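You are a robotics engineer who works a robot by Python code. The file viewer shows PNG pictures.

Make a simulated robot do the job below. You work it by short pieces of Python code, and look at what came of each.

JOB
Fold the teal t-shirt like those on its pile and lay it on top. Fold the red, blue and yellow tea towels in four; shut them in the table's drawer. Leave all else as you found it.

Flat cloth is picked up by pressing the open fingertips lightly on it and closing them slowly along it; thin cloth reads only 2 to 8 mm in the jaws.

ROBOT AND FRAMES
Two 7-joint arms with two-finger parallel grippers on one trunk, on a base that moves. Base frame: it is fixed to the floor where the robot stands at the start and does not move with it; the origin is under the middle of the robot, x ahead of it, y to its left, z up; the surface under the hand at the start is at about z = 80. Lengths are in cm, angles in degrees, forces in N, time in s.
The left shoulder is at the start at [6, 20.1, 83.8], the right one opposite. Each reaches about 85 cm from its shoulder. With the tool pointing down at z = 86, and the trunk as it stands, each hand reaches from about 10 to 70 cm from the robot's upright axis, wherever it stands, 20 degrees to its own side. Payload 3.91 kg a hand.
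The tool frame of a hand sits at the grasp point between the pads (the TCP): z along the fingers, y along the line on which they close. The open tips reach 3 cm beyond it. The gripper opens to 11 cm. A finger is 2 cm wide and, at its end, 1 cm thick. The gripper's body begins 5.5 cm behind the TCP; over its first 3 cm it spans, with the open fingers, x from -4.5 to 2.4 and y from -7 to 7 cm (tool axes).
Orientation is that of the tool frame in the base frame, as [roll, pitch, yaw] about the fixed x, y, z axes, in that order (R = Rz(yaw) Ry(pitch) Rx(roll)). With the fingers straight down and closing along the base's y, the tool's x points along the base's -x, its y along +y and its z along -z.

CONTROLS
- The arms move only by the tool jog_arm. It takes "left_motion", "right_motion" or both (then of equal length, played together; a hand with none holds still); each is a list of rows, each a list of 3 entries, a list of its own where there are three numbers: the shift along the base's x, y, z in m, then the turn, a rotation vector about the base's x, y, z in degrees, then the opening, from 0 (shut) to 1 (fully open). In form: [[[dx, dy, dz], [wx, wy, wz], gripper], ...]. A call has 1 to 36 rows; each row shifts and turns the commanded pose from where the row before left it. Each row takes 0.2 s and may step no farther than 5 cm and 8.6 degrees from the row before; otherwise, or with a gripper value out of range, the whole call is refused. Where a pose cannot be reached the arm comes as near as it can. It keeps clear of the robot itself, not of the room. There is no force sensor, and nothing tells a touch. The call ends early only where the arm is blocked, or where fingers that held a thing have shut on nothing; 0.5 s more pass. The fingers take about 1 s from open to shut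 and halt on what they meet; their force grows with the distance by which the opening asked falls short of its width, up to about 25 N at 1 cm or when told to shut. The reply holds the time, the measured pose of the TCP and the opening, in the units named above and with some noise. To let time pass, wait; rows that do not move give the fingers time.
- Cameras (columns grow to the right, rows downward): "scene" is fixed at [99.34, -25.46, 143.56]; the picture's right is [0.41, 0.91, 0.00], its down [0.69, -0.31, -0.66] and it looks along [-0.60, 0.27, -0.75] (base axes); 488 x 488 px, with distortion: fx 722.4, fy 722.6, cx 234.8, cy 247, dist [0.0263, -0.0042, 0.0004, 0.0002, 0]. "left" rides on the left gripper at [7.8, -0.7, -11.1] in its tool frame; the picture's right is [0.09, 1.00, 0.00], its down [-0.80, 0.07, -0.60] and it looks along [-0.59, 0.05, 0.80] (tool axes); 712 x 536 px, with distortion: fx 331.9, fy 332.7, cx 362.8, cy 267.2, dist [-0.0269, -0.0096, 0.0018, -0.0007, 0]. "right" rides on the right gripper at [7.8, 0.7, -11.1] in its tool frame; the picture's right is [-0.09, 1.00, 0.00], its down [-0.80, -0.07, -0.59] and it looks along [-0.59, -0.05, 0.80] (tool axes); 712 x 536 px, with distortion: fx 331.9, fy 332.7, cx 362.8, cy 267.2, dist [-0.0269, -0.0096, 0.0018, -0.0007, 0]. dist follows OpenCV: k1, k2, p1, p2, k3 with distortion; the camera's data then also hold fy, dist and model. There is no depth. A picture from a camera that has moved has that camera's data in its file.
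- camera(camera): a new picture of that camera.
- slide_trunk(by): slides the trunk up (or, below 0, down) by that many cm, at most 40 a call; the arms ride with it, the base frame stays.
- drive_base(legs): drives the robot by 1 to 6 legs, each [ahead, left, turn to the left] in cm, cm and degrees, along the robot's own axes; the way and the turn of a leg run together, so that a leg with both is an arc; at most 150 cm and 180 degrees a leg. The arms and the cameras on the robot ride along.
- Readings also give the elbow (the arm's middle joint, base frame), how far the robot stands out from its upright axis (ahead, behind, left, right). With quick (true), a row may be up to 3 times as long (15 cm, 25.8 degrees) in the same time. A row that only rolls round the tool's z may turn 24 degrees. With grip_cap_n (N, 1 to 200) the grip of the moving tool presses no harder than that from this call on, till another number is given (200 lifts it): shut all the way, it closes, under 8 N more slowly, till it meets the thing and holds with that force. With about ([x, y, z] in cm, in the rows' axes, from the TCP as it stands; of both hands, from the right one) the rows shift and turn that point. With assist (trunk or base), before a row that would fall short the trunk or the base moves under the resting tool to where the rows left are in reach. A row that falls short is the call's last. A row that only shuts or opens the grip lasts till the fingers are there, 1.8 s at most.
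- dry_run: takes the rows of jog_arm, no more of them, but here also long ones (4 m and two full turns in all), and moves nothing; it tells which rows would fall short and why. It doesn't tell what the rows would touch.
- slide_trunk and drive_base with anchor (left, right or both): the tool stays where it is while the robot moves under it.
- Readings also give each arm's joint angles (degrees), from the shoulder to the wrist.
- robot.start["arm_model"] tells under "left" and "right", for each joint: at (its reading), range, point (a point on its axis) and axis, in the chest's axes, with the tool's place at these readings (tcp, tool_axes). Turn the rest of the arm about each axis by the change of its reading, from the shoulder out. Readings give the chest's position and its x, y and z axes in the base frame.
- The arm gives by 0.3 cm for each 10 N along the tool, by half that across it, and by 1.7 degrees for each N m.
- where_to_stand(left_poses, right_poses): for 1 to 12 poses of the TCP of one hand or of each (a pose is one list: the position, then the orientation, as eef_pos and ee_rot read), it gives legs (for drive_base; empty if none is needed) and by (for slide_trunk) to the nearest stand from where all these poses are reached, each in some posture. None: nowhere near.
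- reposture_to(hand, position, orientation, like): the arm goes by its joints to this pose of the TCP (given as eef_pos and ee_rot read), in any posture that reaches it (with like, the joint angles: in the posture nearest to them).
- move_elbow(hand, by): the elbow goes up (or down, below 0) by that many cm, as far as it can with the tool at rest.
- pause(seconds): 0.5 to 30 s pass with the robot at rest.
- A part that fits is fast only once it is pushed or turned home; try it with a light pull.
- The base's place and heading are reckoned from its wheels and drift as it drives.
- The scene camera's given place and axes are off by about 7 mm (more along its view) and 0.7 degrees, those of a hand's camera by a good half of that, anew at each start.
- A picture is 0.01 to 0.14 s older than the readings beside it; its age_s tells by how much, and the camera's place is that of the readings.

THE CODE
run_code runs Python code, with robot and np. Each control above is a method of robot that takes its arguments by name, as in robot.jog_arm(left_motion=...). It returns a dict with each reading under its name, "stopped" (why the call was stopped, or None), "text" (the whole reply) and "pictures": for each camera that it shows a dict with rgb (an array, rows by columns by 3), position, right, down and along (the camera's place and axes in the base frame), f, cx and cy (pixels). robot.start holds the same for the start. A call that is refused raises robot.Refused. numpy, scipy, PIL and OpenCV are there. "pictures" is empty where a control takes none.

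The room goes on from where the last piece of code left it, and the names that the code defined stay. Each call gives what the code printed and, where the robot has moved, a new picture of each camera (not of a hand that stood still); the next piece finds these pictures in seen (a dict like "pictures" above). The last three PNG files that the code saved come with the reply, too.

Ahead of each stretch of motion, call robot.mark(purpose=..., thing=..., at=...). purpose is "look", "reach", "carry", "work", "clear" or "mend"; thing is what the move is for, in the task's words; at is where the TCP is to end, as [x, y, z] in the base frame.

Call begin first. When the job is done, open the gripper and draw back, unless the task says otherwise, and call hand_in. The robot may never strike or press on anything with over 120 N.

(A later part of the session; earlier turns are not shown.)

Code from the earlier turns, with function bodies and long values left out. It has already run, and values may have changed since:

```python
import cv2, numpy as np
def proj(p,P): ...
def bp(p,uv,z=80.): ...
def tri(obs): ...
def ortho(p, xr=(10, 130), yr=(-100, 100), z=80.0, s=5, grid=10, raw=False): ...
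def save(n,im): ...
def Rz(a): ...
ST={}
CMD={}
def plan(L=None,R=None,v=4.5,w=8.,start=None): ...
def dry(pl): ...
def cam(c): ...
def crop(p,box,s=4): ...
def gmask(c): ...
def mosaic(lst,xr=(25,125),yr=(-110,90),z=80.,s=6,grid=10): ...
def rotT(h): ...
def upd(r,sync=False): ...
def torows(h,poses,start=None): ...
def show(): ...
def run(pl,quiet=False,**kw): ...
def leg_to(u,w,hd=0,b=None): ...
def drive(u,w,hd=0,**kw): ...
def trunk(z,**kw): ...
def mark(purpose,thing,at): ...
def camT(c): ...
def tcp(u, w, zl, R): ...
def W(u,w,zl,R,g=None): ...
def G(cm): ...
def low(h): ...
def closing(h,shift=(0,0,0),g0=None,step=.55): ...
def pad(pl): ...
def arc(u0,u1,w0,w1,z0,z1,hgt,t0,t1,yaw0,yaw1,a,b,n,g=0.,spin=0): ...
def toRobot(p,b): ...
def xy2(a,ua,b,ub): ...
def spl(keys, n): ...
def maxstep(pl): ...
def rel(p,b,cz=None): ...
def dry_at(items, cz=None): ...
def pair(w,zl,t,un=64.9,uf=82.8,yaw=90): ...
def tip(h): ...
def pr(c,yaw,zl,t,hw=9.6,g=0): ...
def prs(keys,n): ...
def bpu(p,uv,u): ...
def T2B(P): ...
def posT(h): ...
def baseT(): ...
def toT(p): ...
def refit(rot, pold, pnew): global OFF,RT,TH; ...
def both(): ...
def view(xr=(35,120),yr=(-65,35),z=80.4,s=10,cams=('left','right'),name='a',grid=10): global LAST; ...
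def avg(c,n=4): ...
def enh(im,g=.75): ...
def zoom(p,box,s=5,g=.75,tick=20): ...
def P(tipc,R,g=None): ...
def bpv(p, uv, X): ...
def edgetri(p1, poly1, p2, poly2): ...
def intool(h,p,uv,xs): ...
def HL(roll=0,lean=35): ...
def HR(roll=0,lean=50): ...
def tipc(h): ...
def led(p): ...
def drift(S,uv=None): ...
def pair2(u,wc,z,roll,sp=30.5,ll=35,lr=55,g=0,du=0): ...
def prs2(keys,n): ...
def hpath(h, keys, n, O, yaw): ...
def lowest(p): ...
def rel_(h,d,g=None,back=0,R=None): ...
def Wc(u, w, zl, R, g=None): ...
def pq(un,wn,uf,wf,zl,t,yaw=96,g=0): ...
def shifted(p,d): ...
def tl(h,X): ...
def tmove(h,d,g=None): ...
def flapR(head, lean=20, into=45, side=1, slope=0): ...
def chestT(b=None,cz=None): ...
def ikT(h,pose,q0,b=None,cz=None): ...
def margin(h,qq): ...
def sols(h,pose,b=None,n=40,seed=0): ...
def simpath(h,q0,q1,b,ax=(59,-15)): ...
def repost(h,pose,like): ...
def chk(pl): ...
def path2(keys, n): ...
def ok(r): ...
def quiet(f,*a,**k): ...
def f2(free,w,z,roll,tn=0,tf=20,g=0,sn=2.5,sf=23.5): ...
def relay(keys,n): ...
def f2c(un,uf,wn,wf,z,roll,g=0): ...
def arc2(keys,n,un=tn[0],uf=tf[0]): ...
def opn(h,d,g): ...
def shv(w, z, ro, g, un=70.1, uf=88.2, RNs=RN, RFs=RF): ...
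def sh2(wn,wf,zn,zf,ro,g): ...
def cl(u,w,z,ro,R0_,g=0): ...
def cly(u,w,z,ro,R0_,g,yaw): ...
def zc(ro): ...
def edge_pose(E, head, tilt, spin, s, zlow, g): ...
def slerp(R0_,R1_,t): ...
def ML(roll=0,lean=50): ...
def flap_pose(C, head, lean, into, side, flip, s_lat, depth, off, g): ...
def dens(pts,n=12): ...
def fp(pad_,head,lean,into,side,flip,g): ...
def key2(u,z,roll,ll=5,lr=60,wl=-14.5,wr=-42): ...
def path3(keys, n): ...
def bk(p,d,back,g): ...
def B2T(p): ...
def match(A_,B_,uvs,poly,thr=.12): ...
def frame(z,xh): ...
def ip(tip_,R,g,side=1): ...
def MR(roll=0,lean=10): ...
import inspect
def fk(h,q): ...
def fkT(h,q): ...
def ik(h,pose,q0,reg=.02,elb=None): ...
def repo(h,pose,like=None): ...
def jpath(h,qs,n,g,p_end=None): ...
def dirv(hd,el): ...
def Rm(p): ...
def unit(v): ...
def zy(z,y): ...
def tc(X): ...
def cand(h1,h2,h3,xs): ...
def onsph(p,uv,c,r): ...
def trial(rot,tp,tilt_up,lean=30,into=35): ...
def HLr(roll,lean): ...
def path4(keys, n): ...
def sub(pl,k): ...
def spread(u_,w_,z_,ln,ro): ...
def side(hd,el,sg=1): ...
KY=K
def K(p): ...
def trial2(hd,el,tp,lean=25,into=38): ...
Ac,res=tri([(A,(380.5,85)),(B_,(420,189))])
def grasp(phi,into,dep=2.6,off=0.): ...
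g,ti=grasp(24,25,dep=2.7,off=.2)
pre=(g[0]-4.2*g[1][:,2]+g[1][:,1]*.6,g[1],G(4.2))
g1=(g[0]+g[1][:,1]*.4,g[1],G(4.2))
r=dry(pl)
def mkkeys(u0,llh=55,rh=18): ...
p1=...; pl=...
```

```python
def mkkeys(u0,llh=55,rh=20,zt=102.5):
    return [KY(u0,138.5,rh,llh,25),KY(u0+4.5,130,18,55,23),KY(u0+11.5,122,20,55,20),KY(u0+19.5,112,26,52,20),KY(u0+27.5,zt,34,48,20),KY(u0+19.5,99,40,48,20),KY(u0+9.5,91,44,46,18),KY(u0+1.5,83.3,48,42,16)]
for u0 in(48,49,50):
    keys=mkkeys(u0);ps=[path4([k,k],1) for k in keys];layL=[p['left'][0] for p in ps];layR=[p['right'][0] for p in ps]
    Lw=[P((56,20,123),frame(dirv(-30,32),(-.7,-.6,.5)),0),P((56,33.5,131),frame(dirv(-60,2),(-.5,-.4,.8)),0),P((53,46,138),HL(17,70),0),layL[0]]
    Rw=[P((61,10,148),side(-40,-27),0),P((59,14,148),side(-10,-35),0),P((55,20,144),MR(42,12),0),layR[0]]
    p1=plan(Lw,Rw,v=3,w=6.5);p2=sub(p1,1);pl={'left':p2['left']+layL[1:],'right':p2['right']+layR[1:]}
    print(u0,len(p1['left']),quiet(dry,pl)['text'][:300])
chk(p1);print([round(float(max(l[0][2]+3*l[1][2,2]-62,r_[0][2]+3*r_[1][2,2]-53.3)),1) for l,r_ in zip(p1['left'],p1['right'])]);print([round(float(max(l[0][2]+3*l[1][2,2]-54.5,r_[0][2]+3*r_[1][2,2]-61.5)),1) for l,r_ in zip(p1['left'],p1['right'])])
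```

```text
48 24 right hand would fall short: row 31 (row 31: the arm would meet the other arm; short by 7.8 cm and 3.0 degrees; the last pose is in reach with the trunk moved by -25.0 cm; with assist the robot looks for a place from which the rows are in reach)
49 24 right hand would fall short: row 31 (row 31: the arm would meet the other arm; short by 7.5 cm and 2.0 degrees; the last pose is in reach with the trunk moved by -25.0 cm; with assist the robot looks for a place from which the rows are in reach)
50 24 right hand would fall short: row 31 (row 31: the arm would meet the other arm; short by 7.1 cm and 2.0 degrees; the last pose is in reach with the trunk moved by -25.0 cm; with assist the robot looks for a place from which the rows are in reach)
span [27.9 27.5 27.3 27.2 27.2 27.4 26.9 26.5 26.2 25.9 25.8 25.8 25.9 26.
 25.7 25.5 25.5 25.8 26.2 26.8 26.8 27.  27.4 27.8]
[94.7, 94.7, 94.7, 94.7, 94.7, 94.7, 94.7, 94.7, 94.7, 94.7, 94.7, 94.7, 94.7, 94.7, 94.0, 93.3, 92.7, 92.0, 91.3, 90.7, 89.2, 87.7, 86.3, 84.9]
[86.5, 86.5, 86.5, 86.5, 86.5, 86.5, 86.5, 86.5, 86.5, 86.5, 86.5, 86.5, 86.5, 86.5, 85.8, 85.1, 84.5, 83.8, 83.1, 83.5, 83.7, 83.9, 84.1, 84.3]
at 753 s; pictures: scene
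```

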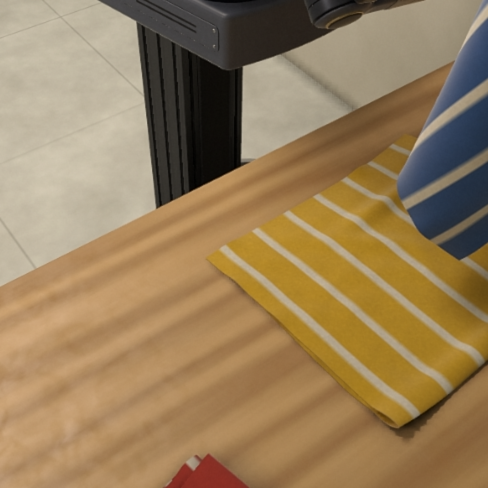

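```python
mark('work','blue tea towel',layL[0][0]);run(p1);print(B2T(ST['left_elbow']),B2T(ST['right_elbow']));robot.pause(seconds=2)
Lv=avg('left',3);Rv=avg('right',3)
save('a',zoom(Lv,(280,0,520,300),3,g=.6));save('b',zoom(Rv,(220,0,460,300),3,g=.7))
```

```text
left [ 49.58  56.21 140.39] z [ 0.19 -0.82 -0.54] y [-0.94  0.01 -0.34] open 0.17 q [50.0, 47.2, 120.3, 49.5, 149.6, -112.8, -67.7]
right [ 48.92  24.65 140.63] z [ 0.31  0.42 -0.85] y [ 0.94 -0.    0.34] open 0.21 q [-36.1, 6.8, 13.3, 72.9, 163.8, -83.7, -40.2]
t 758.8 baseT [12.12 20.18  9.7 ] chest z 112.58 stopped None
left err [ 0.17 -0.05 -0.03] 0.5
right err [-0.15 -0.08 -0.12] 0.3
[ 25.82400345  69.32931434 127.6       ] [ 25.90822931  -7.0220904  144.9       ]
at 761 s; pictures: scene, right, left, a.png, b.png
```

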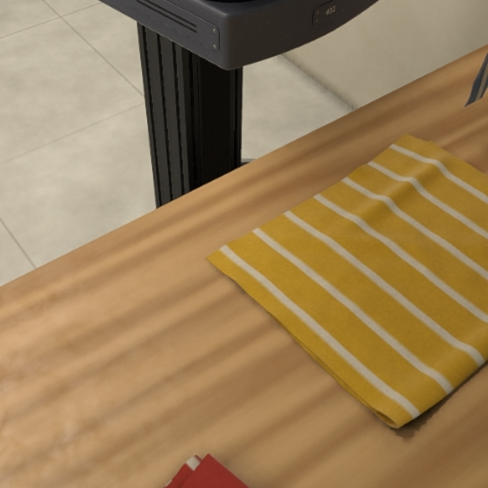

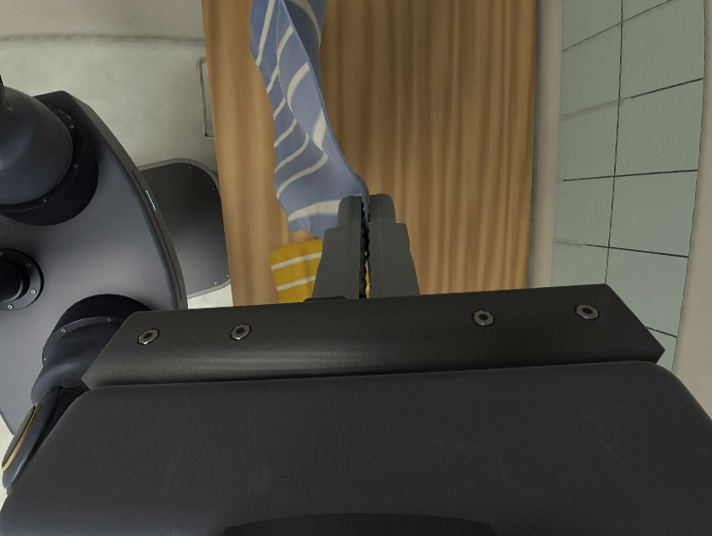

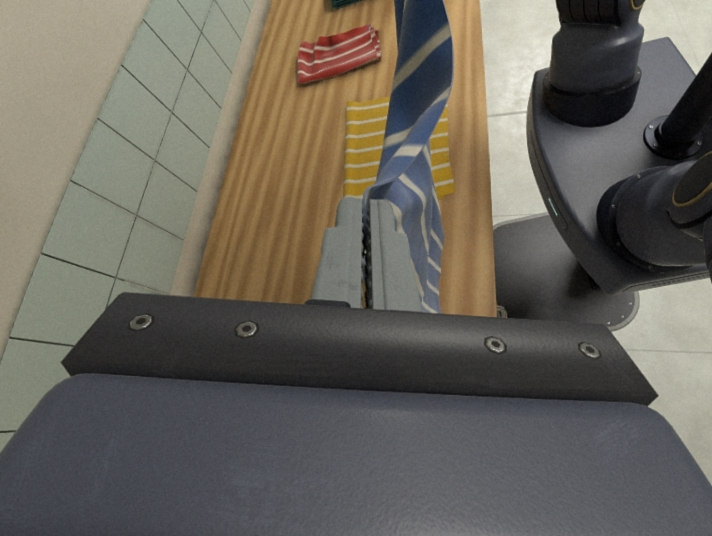

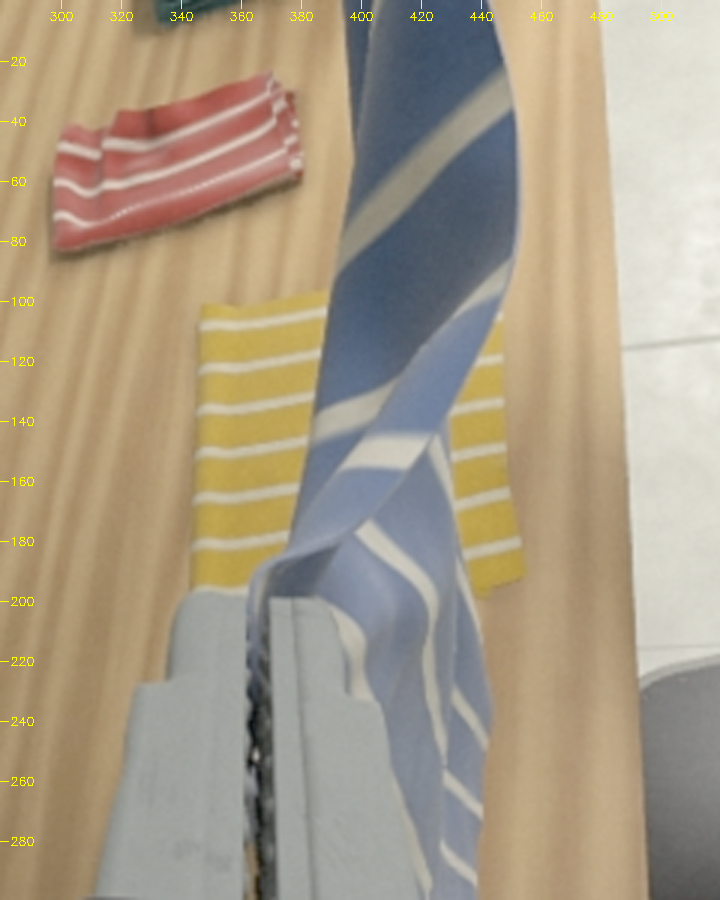

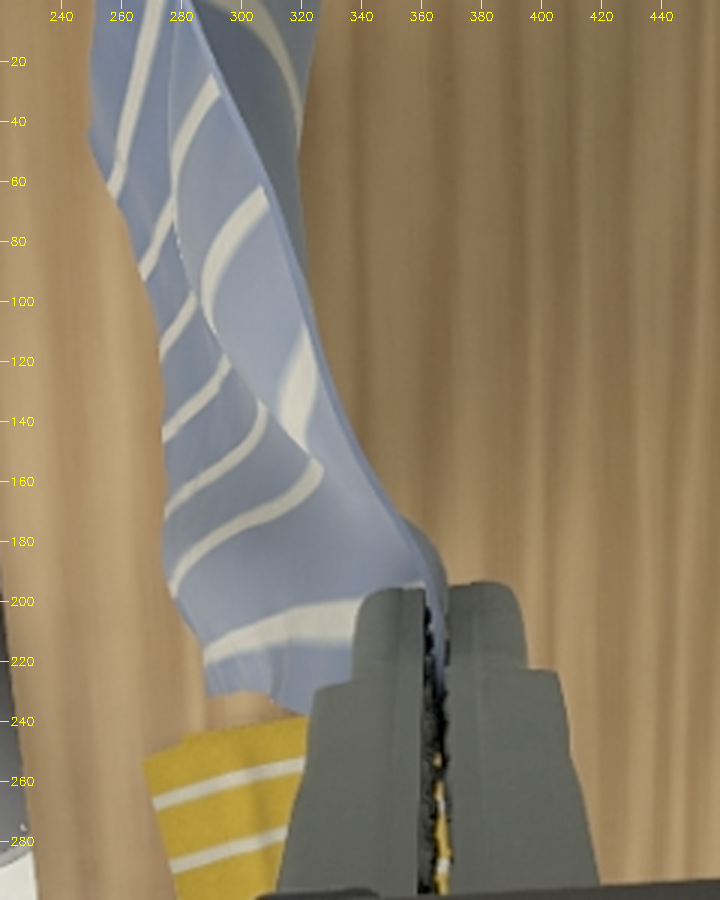

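```python
sc=avg('scene',3);save('a',zoom(sc,(420,40,488,140),8,g=.7))
print('right bottom corner',tri([(sc,(465.5,106)),(Rv,(288,230))]))
print('yellow corner check',bp(sc,[(408,134)],80.4),bp(Rv,[(268,253)],80.4))
for a_,b_ in[((288,218),(441,187)),((277,198),(443,244))]: pass
for uv in[(288,230),(288,219),(277,197),(274,171),(274,146),(273,117),(267,92),(256,66),(250,45)]: print(uv,bp(Rv,[uv],85.)[0],np.round(proj(Lv,bp(Rv,[uv],85.)[0])))
```

```text
right bottom corner (array([49.76, 21.94, 86.31]), array([0.72, 0.72]))
yellow corner check [[44.36 17.71 80.4 ]] [[46.06 17.51 80.4 ]]
(288, 230) [50.47 22.24 85.  ] [431. 204.]
(288, 219) [50.74 24.42 85.  ] [430. 213.]
(277, 197) [49.14 28.89 85.  ] [438. 230.]
(274, 171) [49.19 33.86 85.  ] [438. 251.]
(274, 146) [49.77 38.51 85.  ] [436. 272.]
(273, 117) [50.24 43.79 85.  ] [434. 296.]
(267, 92) [49.69 48.27 85.  ] [438. 318.]
(256, 66) [48.27 52.8  85.  ] [446. 341.]
(250, 45) [47.66 56.4  85.  ] [450. 360.]
at 761 s; pictures: a.png
```

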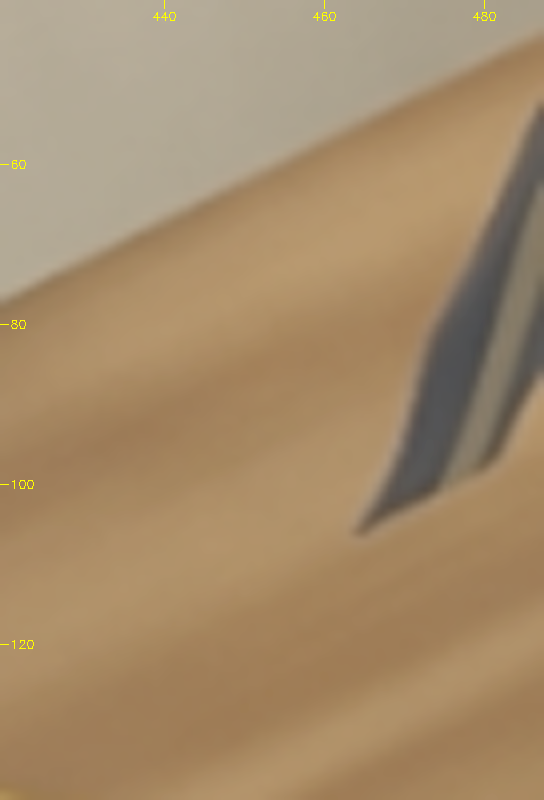

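```python
print('handle',bp(Rv,[(203,60),(206,135)],69.9))
Rv_handle=Rv
def KK(u,z,roll,ll,lr,rr=None,wl=55.4,wr=27.0): 
    k=KY(u,z,roll,ll,lr,wl,wr)
    if rr is not None: k[9]=rr
    return k
k1=[KY(50,138.5,20,55,25),KK(51,134.5,18,55,24,wl=54.9,wr=26.6),KK(55,129.5,18,55,22),KK(62,122,22,54,20),KK(71,113,28,50,20),KK(76.5,107,34,46,20),KK(77,102.5,37,46,20)]
k2=[k1[-1],KK(70,99,40,46,20),KK(61,91.5,44,45,18,40),KK(53,83.3,48,42,16,40)]
f1=path4(k1,22);f2=path4(k2,12)
pl={h:f1[h]+f2[h] for h in f1};dry(pl);print(maxstep(pl));chk(pl);print(lowest(pl['left'][-1]),lowest(pl['right'][-1]))
```

```text
handle [[38.02 59.53 69.9 ]
 [36.39 43.97 69.9 ]]
dry 34 rows step 1 : left hand would fall short: row 34 (row 34: the arm would meet the other arm; short by 2.1 cm and 1.0 degrees; another posture of the arm reaches the last pose; with assist the robot looks for a place from which the rows are in reach)
{'left': (np.float64(3.7), np.float64(2.3)), 'right': (np.float64(3.7), np.float64(1.8))}
span [28.  28.1 28.3 28.3 28.4 28.4 28.4 28.4 28.4 28.4 28.4 28.4 28.4 28.4
 28.4 28.4 28.4 28.4 28.4 28.4 28.4 28.4 28.4 28.4 28.4 28.4 28.4 28.4
 28.4 28.4 28.4 28.4 28.4 28.4]
81.6 82.1
at 761 s; pictures: scene
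```

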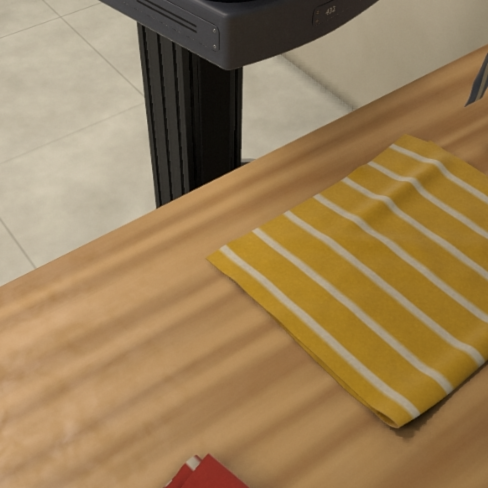

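```python
for ue,ro,ll,rr in[(53,48,42,30),(53,40,42,30),(53,40,38,35),(54.5,48,42,40),(53,35,45,25),(52,42,42,30)]:
    k2=[k1[-1],KK(70,99,38,46,20,35),KK(61,91.5,(38+ro)/2,45,18,(35+rr)/2),KK(ue,83.3,ro,ll,16,rr)]
    f2=path4(k2,12);pl={h:f1[h]+f2[h] for h in f1};print(ue,ro,ll,rr,quiet(dry,pl)['text'][:200],lowest(pl['left'][-1]))
```

```text
53 48 42 30 every row is in reach 81.6
53 40 42 30 every row is in reach 82.4
53 40 38 35 every row is in reach 82.5
54.5 48 42 40 left hand would fall short: row 34 (row 34: the arm would meet the other arm; short by 1.0 cm and 1.0 degrees; another posture of the arm reaches the last pose; with assist the robot looks for a place 81.6
53 35 45 25 every row is in reach 82.4
52 42 42 30 every row is in reach 82.4
at 761 s; pictures: scene
```

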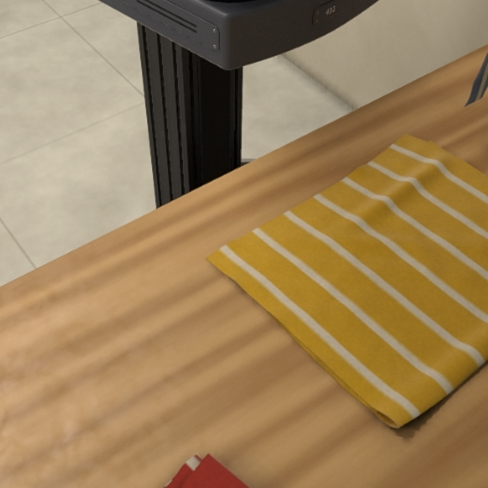

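```python
k1[-1][9]=34;k1[-2][9]=32
f1=path4(k1,24)
mark('work','blue tea towel',f1['right'][-1][0]);run(f1);print(B2T(ST['left_elbow']),B2T(ST['right_elbow']))
Lv=avg('left',3);Rv=avg('right',3)
save('a',ortho(Rv,(35,100),(10,75),80.3,10,5));save('b',ortho(Lv,(35,100),(10,75),80.3,10,5))
```

```text
left [ 75.87  57.43 104.43] z [ 0.41 -0.72 -0.56] y [-0.8  0.  -0.6] open 0.17 q [37.5, 82.9, 100.1, 39.9, 118.8, -81.7, -115.5]
right [ 75.22  25.91 104.37] z [ 0.52  0.34 -0.78] y [0.83 0.   0.55] open 0.21 q [-9.0, 43.8, 8.6, 87.2, 133.1, -21.4, -39.5]
t 766.6 baseT [12.12 20.18  9.7 ] chest z 112.58 stopped None
left err [ 0.13 -0.13 -0.03] 0.4
right err [-0.2  -0.06 -0.17] 0.4
[ 37.12627474  66.03710175 109.5       ] [ 44.6819       0.56311816 136.8       ]
at 768 s; pictures: scene, right, left, a.png, b.png
```

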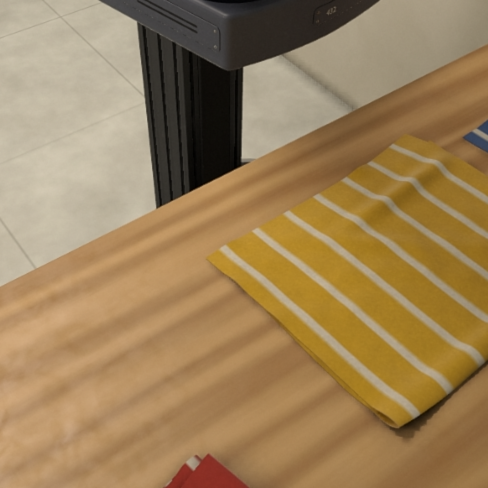

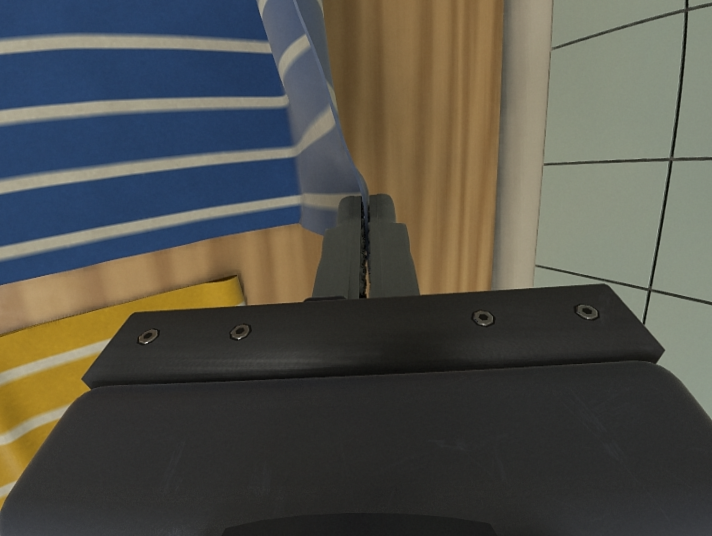

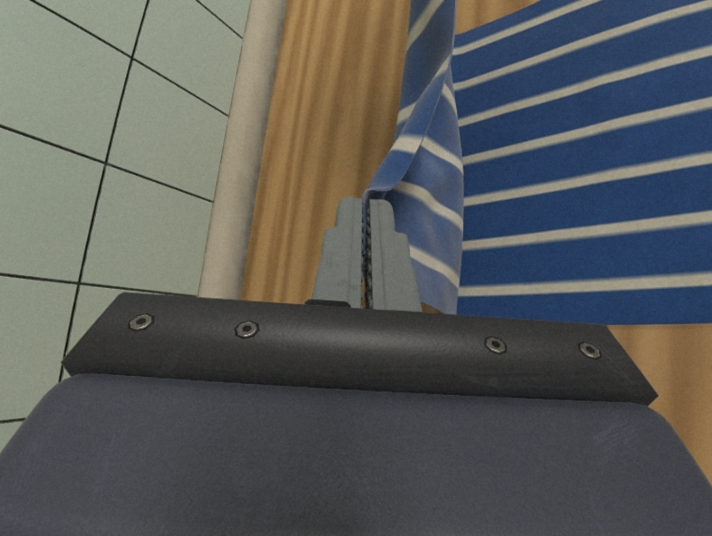

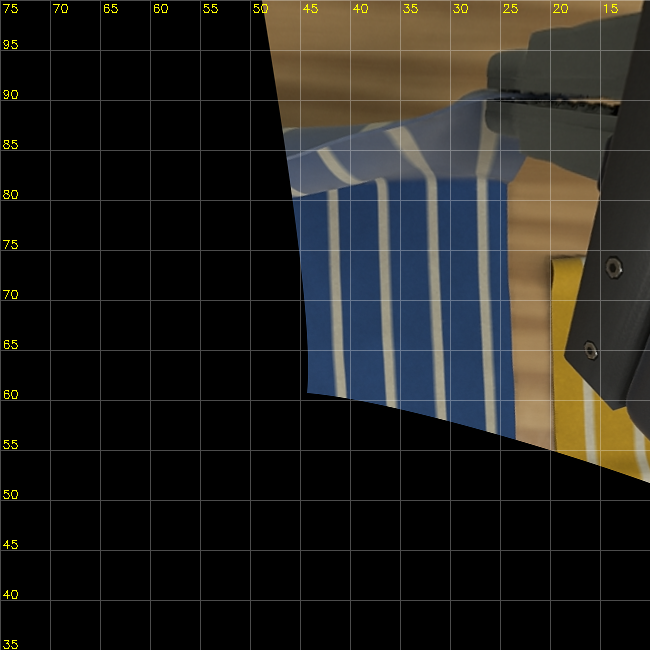

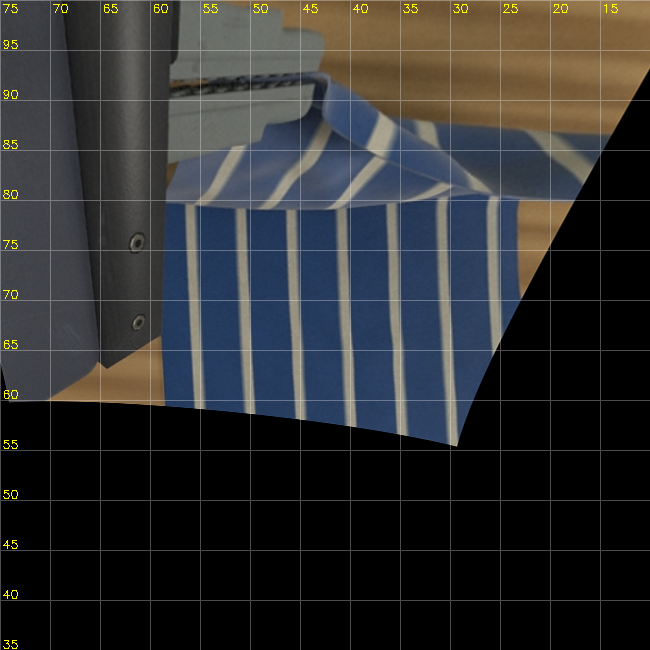

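```python
sc=avg('scene',3);save('c',zoom(sc,(420,100,488,170),8,g=.7))
print('free right corner',bp(sc,[(463.5,138)],80.3)+[1.7,-.2,0])
k2=[k1[-1],KK(70.5,99,39,46,20,34,wl=55.8,wr=26.1),KK(62,92,42,45,18,32,wl=56,wr=25.7)]
f2=path4(k2,9);r=dry(f2)
if ok(r):
    run(f2);Lv=avg('left',3);Rv=avg('right',3)
    save('a',ortho(Rv,(35,100),(10,75),80.3,10,5));save('b',ortho(Lv,(35,100),(10,75),80.3,10,5))
```

```text
free right corner [[50.95 22.97 80.3 ]]
dry 9 rows step 1 : every row is in reach
left [60.72 58.01 93.84] z [ 0.46 -0.71 -0.53] y [-0.75  0.01 -0.66] open 0.17 q [71.0, 94.5, 97.6, 83.0, 114.7, -69.7, -114.3]
right [60.29 24.69 93.94] z [ 0.5   0.3  -0.81] y [0.85 0.01 0.53] open 0.21 q [-50.2, 53.5, -39.2, 118.6, 142.9, 16.6, -21.4]
t 770.0 baseT [12.12 20.18  9.7 ] chest z 112.57 stopped None
left err [ 0.14 -0.11 -0.04] 0.7
right err [-0.2  -0.08 -0.18] 0.4
at 770 s; pictures: scene, right, left, c.png, a.png, b.png
```

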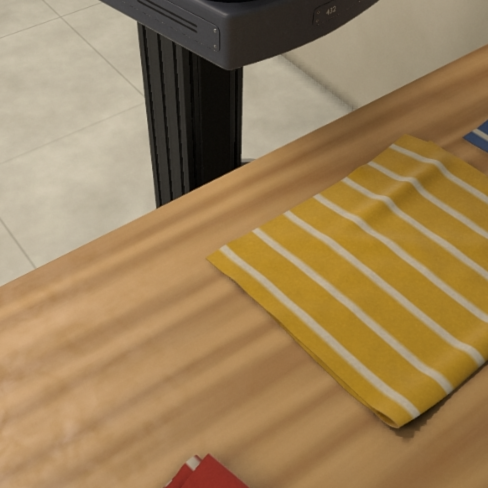

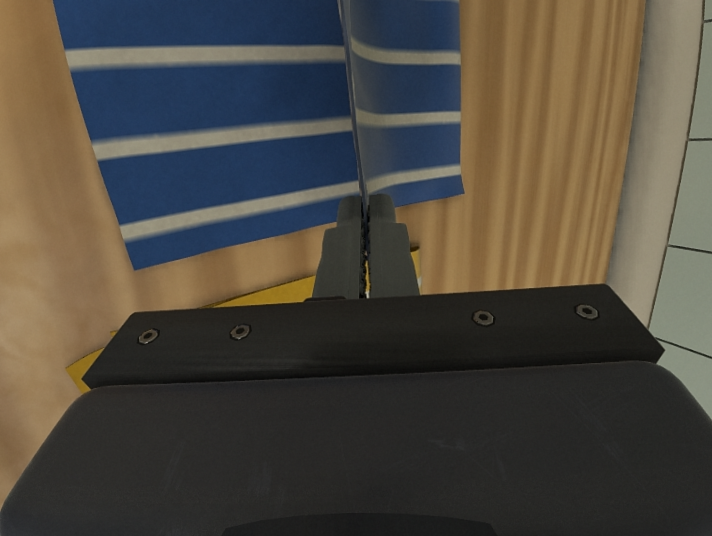

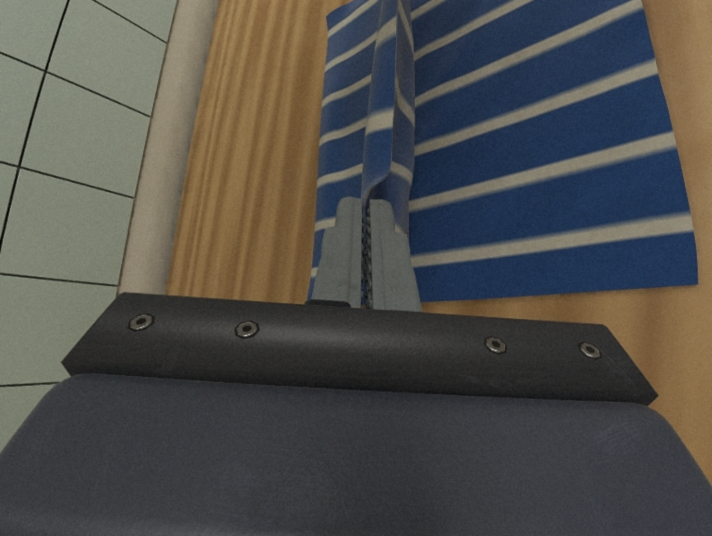

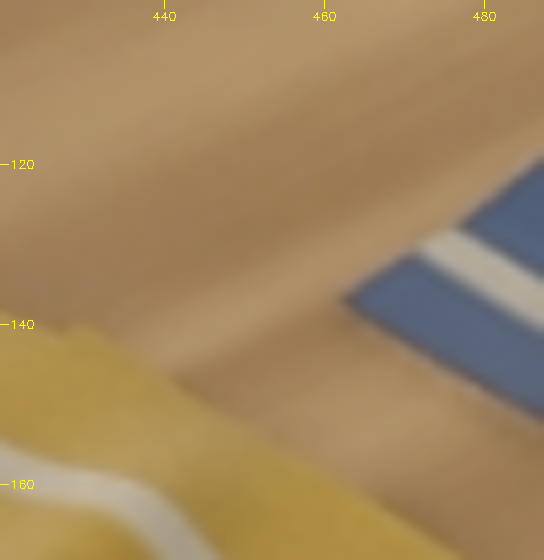

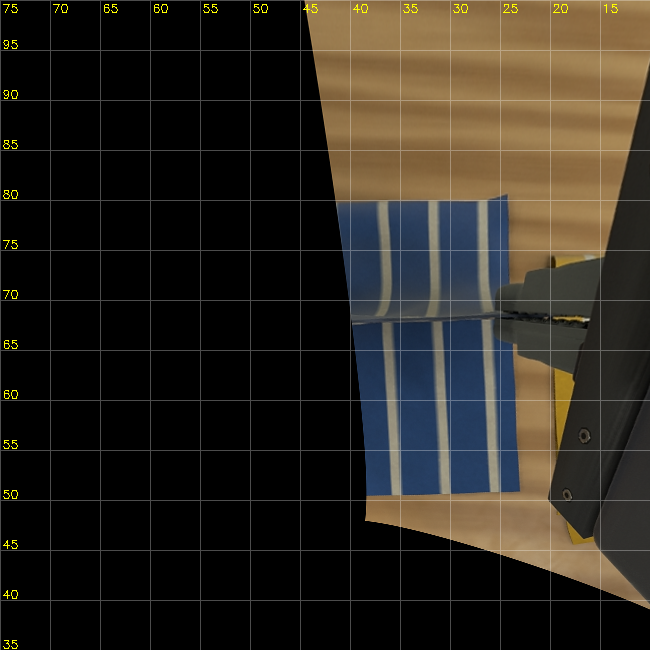

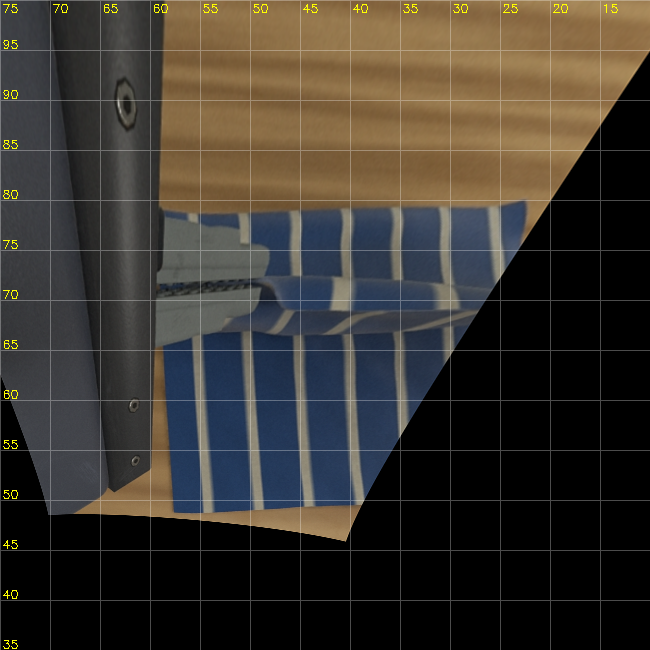

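```python
ka=k2[-1]
kb=[55.5,55.6,87,48,42,57.5,25.3,86.3,17,31]
kc=[50.7,55.2,83.0,50,40,53.5,24.9,82.2,16,30]
f3=path4([ka,kb,kc],8);r=dry(f3);chk(f3);print(lowest(f3['left'][-1]),lowest(f3['right'][-1]))
if ok(r) and lowest(f3['left'][-1])>80.8:
    run(f3);Lv=avg('left',3);Rv=avg('right',3)
    save('a',ortho(Rv,(40,90),(15,65),80.6,14,5));save('b',ortho(Lv,(40,90),(15,65),80.6,14,5))
```

```text
dry 8 rows step 1 : every row is in reach
span [30.3 30.3 30.4 30.4 30.4 30.4 30.4 30.4]
81.3 81.5
left [49.6  57.39 84.49] z [ 0.41 -0.77 -0.5 ] y [-0.77  0.   -0.64] open 0.17 q [89.2, 103.9, 90.6, 92.4, 114.0, -72.9, -124.8]
right [51.82 23.98 84.52] z [ 0.48  0.27 -0.84] y [0.87 0.01 0.5 ] open 0.21 q [-66.5, 81.8, -46.9, 127.7, 154.9, 39.5, -6.9]
t 772.9 baseT [12.12 20.18  9.7 ] chest z 112.5 stopped None
left err [ 0.14 -0.1   0.01] 0.3
right err [-0.23 -0.09 -0.18] 0.4
at 773 s; pictures: scene, right, left, a.png, b.png
```

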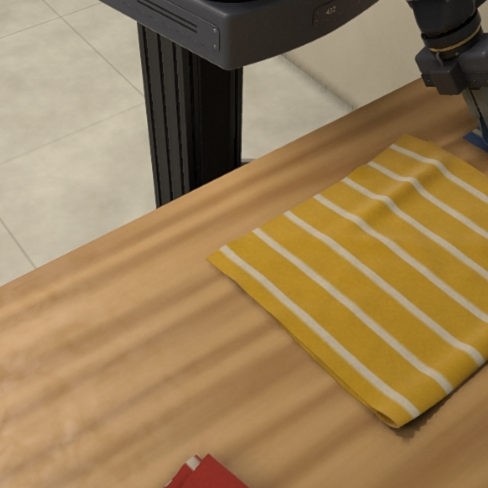

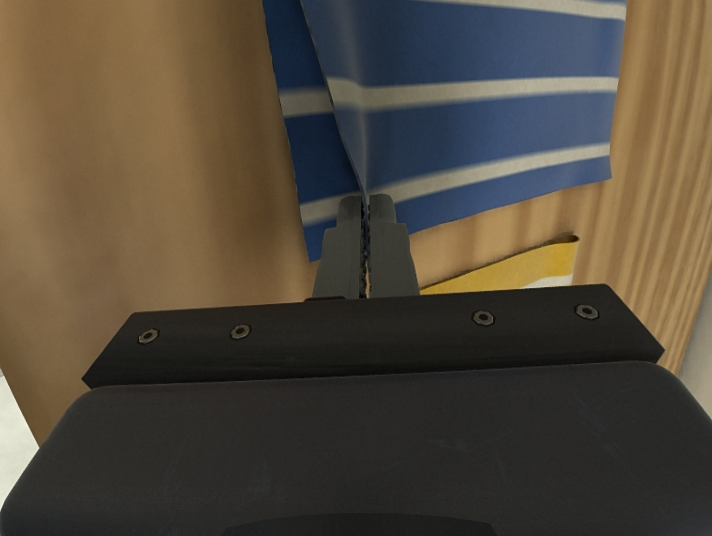

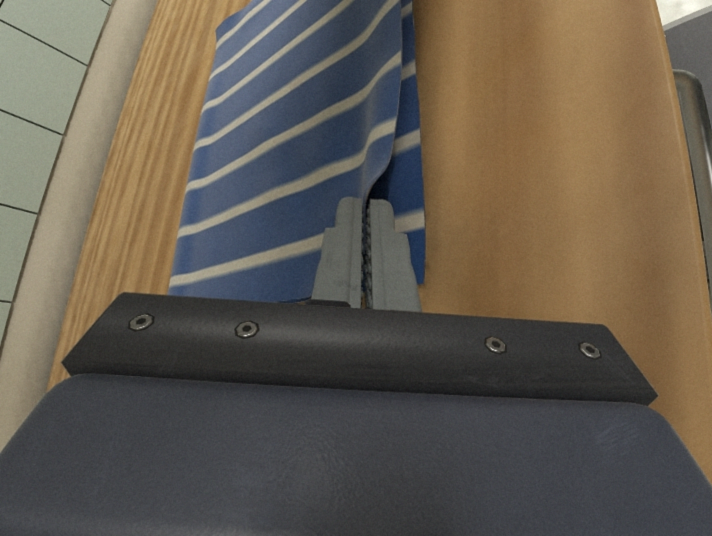

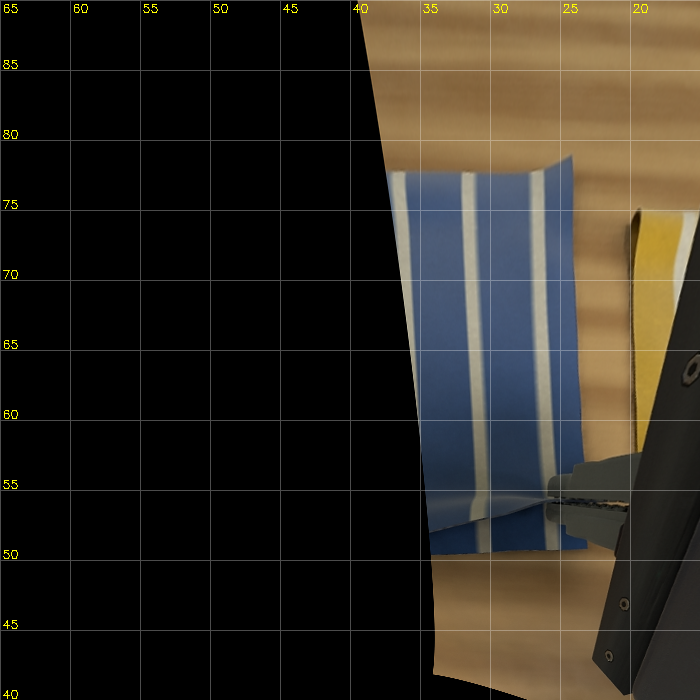

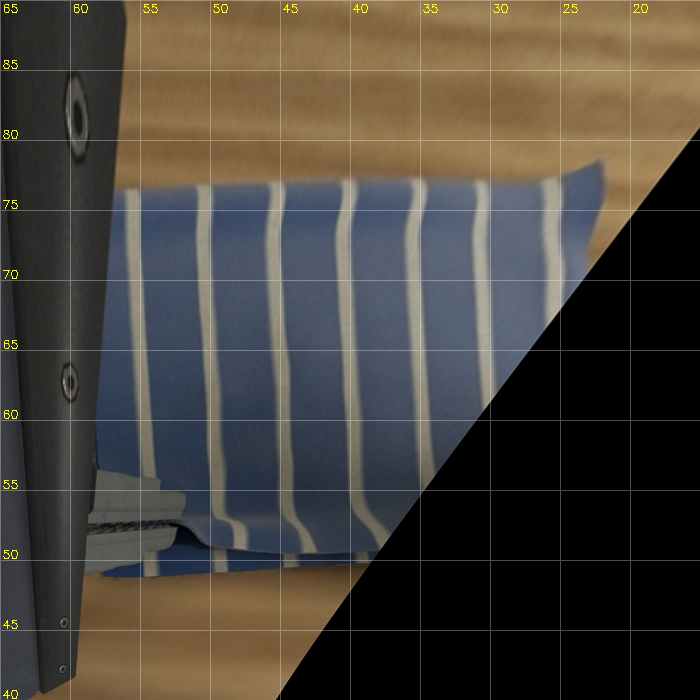

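```python
cl,cr=CMD['left'],CMD['right']
mark('clear','blue tea towel',cr[0]+[0,0,12])
run(plan([(cl[0]+[0,0,.3],cl[1],G(2.2))],[(cr[0]+[0,0,.2],cr[1],G(2.2))]))
cl,cr=CMD['left'],CMD['right']
Lw=[bk(cl,(0,0,.6),4.5,G(2.4)),P((50,58,100),HL(15,35),G(4))];Rw=[bk(cr,(0,0,.3),4.5,G(2.4)),P((52,24,100),MR(15,16),G(4))]
pl=plan(Lw,Rw,v=[2,4.2]);r=dry(pl)
if ok(r):
    run(pl);Lv=avg('left',3);Rv=avg('right',3)
    save('a',ortho(Lv,(25,90),(10,75),80.6,11,5))
```

```text
left [49.62 57.45 84.76] z [ 0.41 -0.77 -0.5 ] y [-0.77  0.   -0.64] open 2.2 q [89.1, 103.6, 90.8, 92.5, 114.3, -73.0, -124.6]
right [51.84 24.01 84.73] z [ 0.48  0.27 -0.84] y [ 0.87 -0.    0.5 ] open 2.2 q [-66.8, 81.3, -46.9, 127.7, 154.8, 38.7, -6.6]
t 773.7 baseT [12.12 20.18  9.7 ] chest z 112.5 stopped None
left err [ 0.16 -0.05 -0.02] 0.4
right err [-0.22 -0.06 -0.17] 0.5
dry 7 rows step 1 : every row is in reach
left [ 49.51  59.66 102.42] z [ 0.21 -0.57 -0.79] y [-0.97 -0.   -0.26] open 4.03 q [79.0, 71.2, 98.8, 96.5, 123.3, -84.1, -85.4]
right [ 51.    23.08 102.58] z [ 0.25  0.27 -0.93] y [ 0.97 -0.01  0.26] open 3.95 q [-16.9, 24.0, 12.1, 124.0, 136.0, -26.4, -19.0]
t 776.5 baseT [12.11 20.19  9.7 ] chest z 112.55 stopped None
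left err [ 0.15 -0.06  0.05] 0.2
right err [-0.26 -0.09 -0.21] 0.3
at 776 s; pictures: scene, right, left, a.png
```

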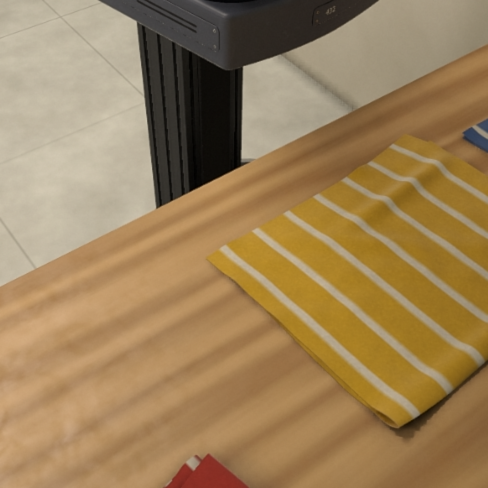

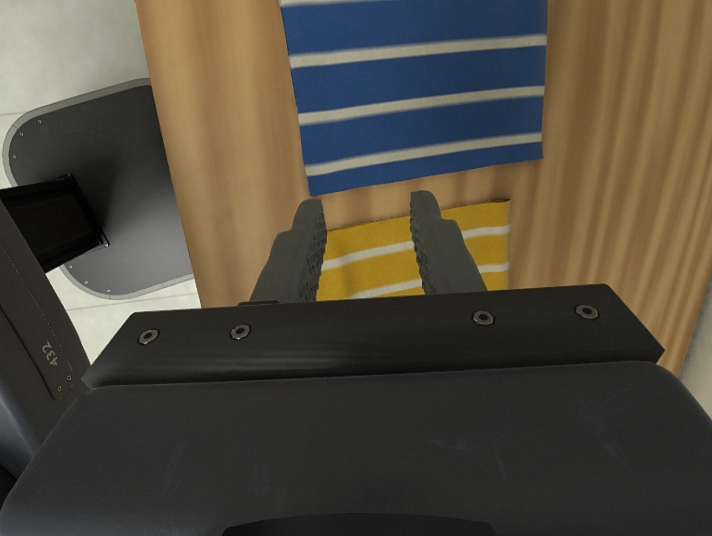

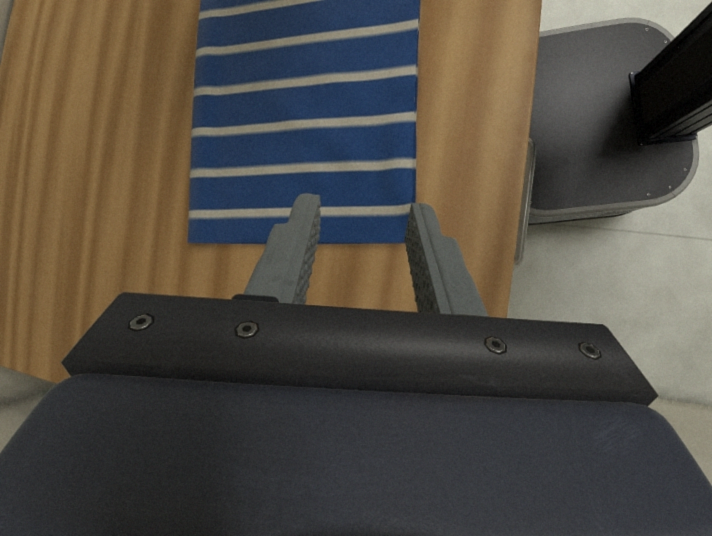

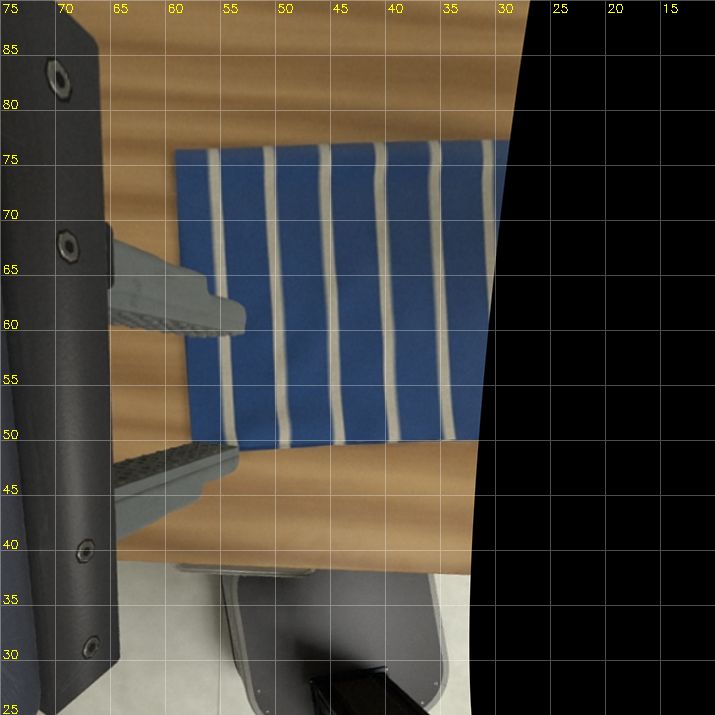

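```python
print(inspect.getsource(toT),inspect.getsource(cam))
save('a',zoom(Lv,(480,100,580,330),4,g=.7))
print('L edge',bp(Lv,[(543,0),(532,100),(510,290)],80.),'R edge',bp(Rv,[(137,0),(165,145),(201,305)],80.))
sc=avg('scene',2);print('scene edge',bp(sc,[(0,284),(157,207),(355,110),(487,46)],80.))
print('handle end',bp(Lv,[(531,141),(522,262)],69.9))
save('b',zoom(Rv_handle,(180,40,240,160),7,g=.7))
```

```text
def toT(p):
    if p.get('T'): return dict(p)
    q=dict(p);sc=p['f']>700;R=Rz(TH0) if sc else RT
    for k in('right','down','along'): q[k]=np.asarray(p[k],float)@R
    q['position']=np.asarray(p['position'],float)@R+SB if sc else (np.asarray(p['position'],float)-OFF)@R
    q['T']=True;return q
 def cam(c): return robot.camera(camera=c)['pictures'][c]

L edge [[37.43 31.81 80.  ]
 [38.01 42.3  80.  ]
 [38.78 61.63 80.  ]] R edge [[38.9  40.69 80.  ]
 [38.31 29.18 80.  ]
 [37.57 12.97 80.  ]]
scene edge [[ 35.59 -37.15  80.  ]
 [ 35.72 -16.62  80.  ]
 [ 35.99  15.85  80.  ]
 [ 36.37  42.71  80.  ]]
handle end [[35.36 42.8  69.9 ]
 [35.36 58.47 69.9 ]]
at 776 s; pictures: a.png, b.png
```

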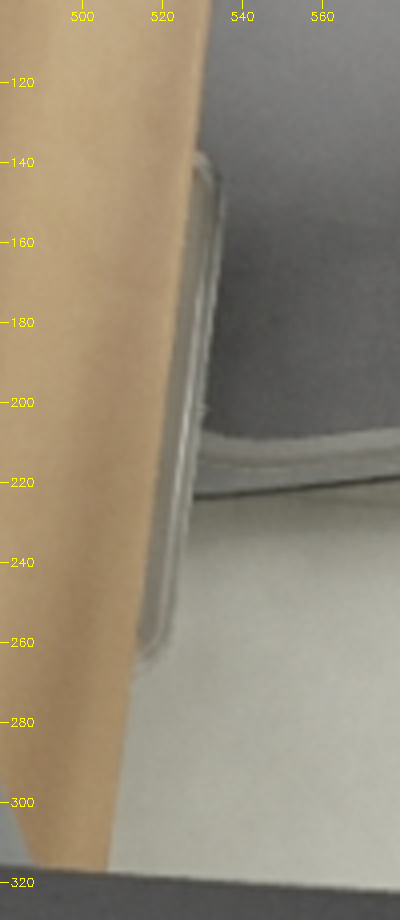

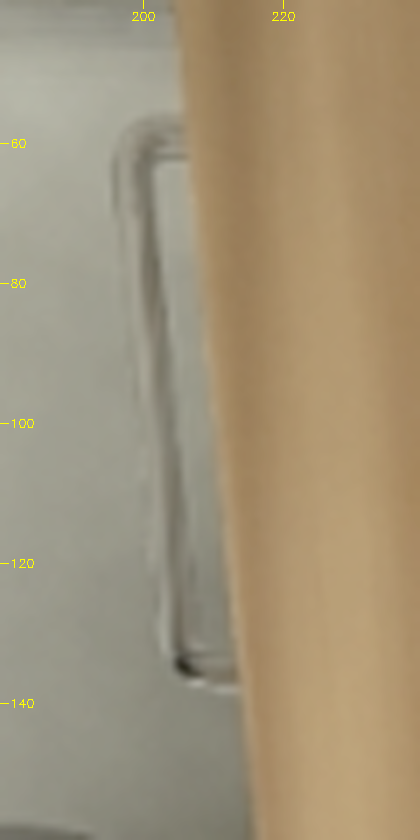

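```python
refit(2.65,(38.1,35),(35.9,35));print(baseT(),posT('left'),posT('right'))
def HG(h,e,sg):
    y=np.array([np.sin(np.radians(e)),0,np.cos(np.radians(e))]);f=np.array([np.cos(np.radians(e)),0,-np.sin(np.radians(e))])
    a=np.cos(np.radians(h))*f+np.sin(np.radians(h))*np.array([0,1.,0]);return zy(a,sg*y)
bar=np.array([33.6,51,69.9])
for b in[(18,3,60),(16,4,50)]:
  for h in(0,20,35):
    for sg in(1,-1):
        Rh=HG(h,30,sg);items=[(b,(bar+[-12,-3,14],slerp(Rz(b[2]-baseT()[2])@CMD['left'][1],Rh,.6),.4),None),(b,(bar+[-7,0,4],Rh,.4),None),(b,(bar,Rh,.4),None),(b,(bar-[12,0,0],Rh,.4),None),(b,(bar-[24,0,0],Rh,.4),None),(b,(bar-[36,0,0],Rh,.4),None)]
        print(b,h,sg,np.round(Rh[:,0],1),quiet(dry_at,items)['text'][:150])
```

```text
[10.62325784 18.99950069 12.35      ] [ 46.16226391  60.16362399 102.42      ] [ 49.33490315  23.69164488 102.58      ]
(18, 3, 60) 0 1 [-0.  1.  0.] every row is in reach
(18, 3, 60) 0 -1 [ 0. -1.  0.] left hand would fall short: row 5, 6 (row 5: joint 2, 7 at its end (1 is at the shoulder); short by 8.1 cm and 1.0 degrees; another posture of the arm
(18, 3, 60) 20 1 [-0.3  0.9  0.2] every row is in reach
(18, 3, 60) 20 -1 [ 0.3 -0.9 -0.2] every row is in reach
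(18, 3, 60) 35 1 [-0.5  0.8  0.3] every row is in reach
(18, 3, 60) 35 -1 [ 0.5 -0.8 -0.3] every row is in reach
(16, 4, 50) 0 1 [-0.  1.  0.] every row is in reach
(16, 4, 50) 0 -1 [ 0. -1.  0.] left hand would fall short: row 5, 6 (row 5: joint 2, 7 at its end (1 is at the shoulder); short by 8.1 cm and 1.0 degrees; another posture of the arm
(16, 4, 50) 20 1 [-0.3  0.9  0.2] every row is in reach
(16, 4, 50) 20 -1 [ 0.3 -0.9 -0.2] every row is in reach
(16, 4, 50) 35 1 [-0.5  0.8  0.3] every row is in reach
(16, 4, 50) 35 -1 [ 0.5 -0.8 -0.3] every row is in reach
at 776 s; pictures: scene
```

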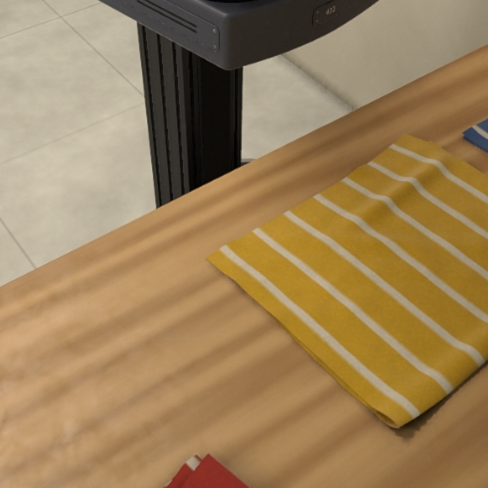

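```python
print(leg_to(18,3,60))
mark('reach','drawer',(15,59,102))
drive(18,3,60);print(B2T(ST['left_elbow']),B2T(ST['right_elbow']))
```

```text
[-3.5917396900717784, -17.777128627200703, 47.65]
left [ 14.02  57.43 102.41] z [ 0.56 -0.23 -0.79] y [-0.65 -0.71 -0.26] open 4.03 q [79.0, 71.2, 98.8, 96.5, 123.3, -84.1, -85.5]
right [ 41.93  33.75 102.59] z [-0.03  0.37 -0.93] y [0.66 0.71 0.26] open 3.95 q [-16.8, 24.1, 12.1, 123.9, 136.1, -26.5, -19.2]
t 779.0 baseT [17.18  3.39 56.65] chest z 112.55 stopped None
[-20.81193701  42.42386887 112.        ] [ 50.36332579   4.43792454 142.9       ]
at 779 s; pictures: scene, right, left
```

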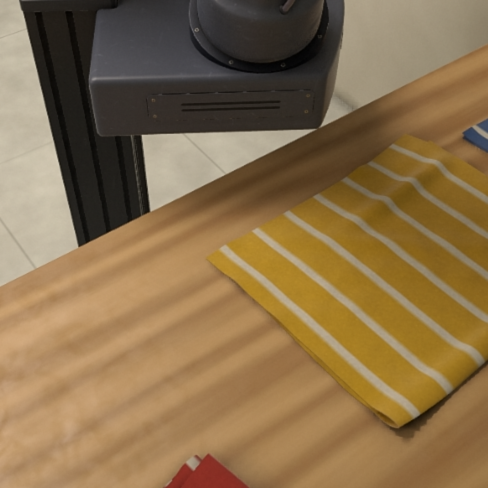

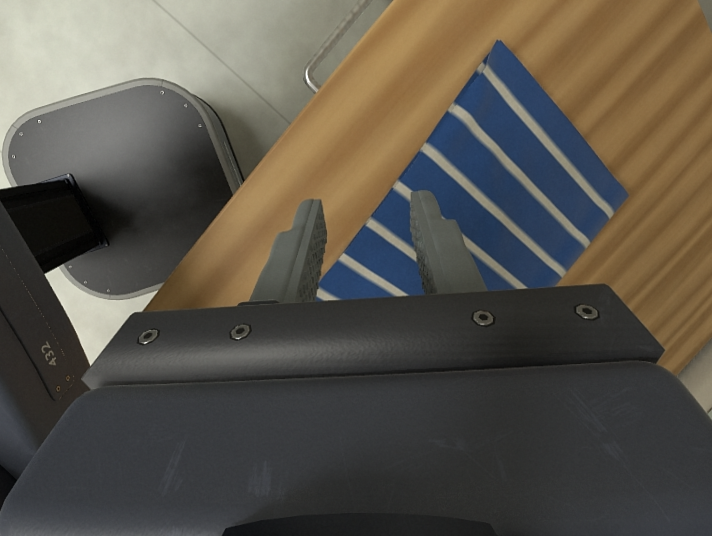

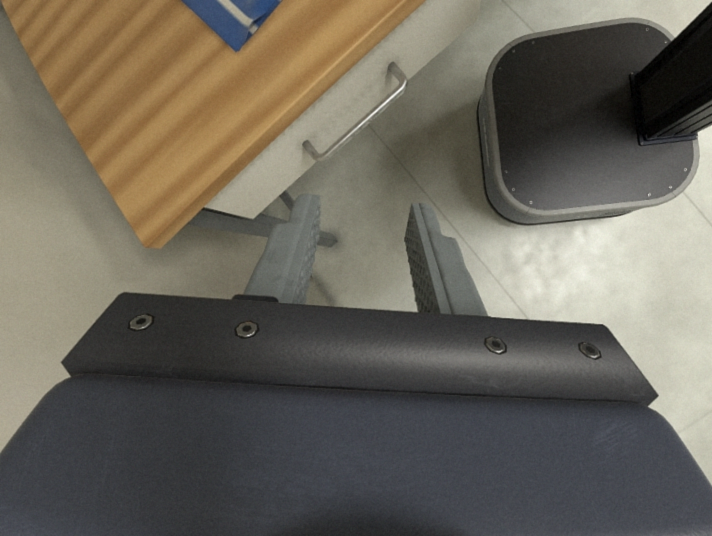

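```python
Lv=avg('left',6);Rv=avg('right',6)
save('a',zoom(Lv,(170,0,470,230),4,g=.7));save('b',zoom(Rv,(430,20,560,150),7,g=.6));save('c',zoom(Rv,(290,0,400,110),7,g=.7))
```

```text
at 779 s; pictures: a.png, b.png, c.png
```

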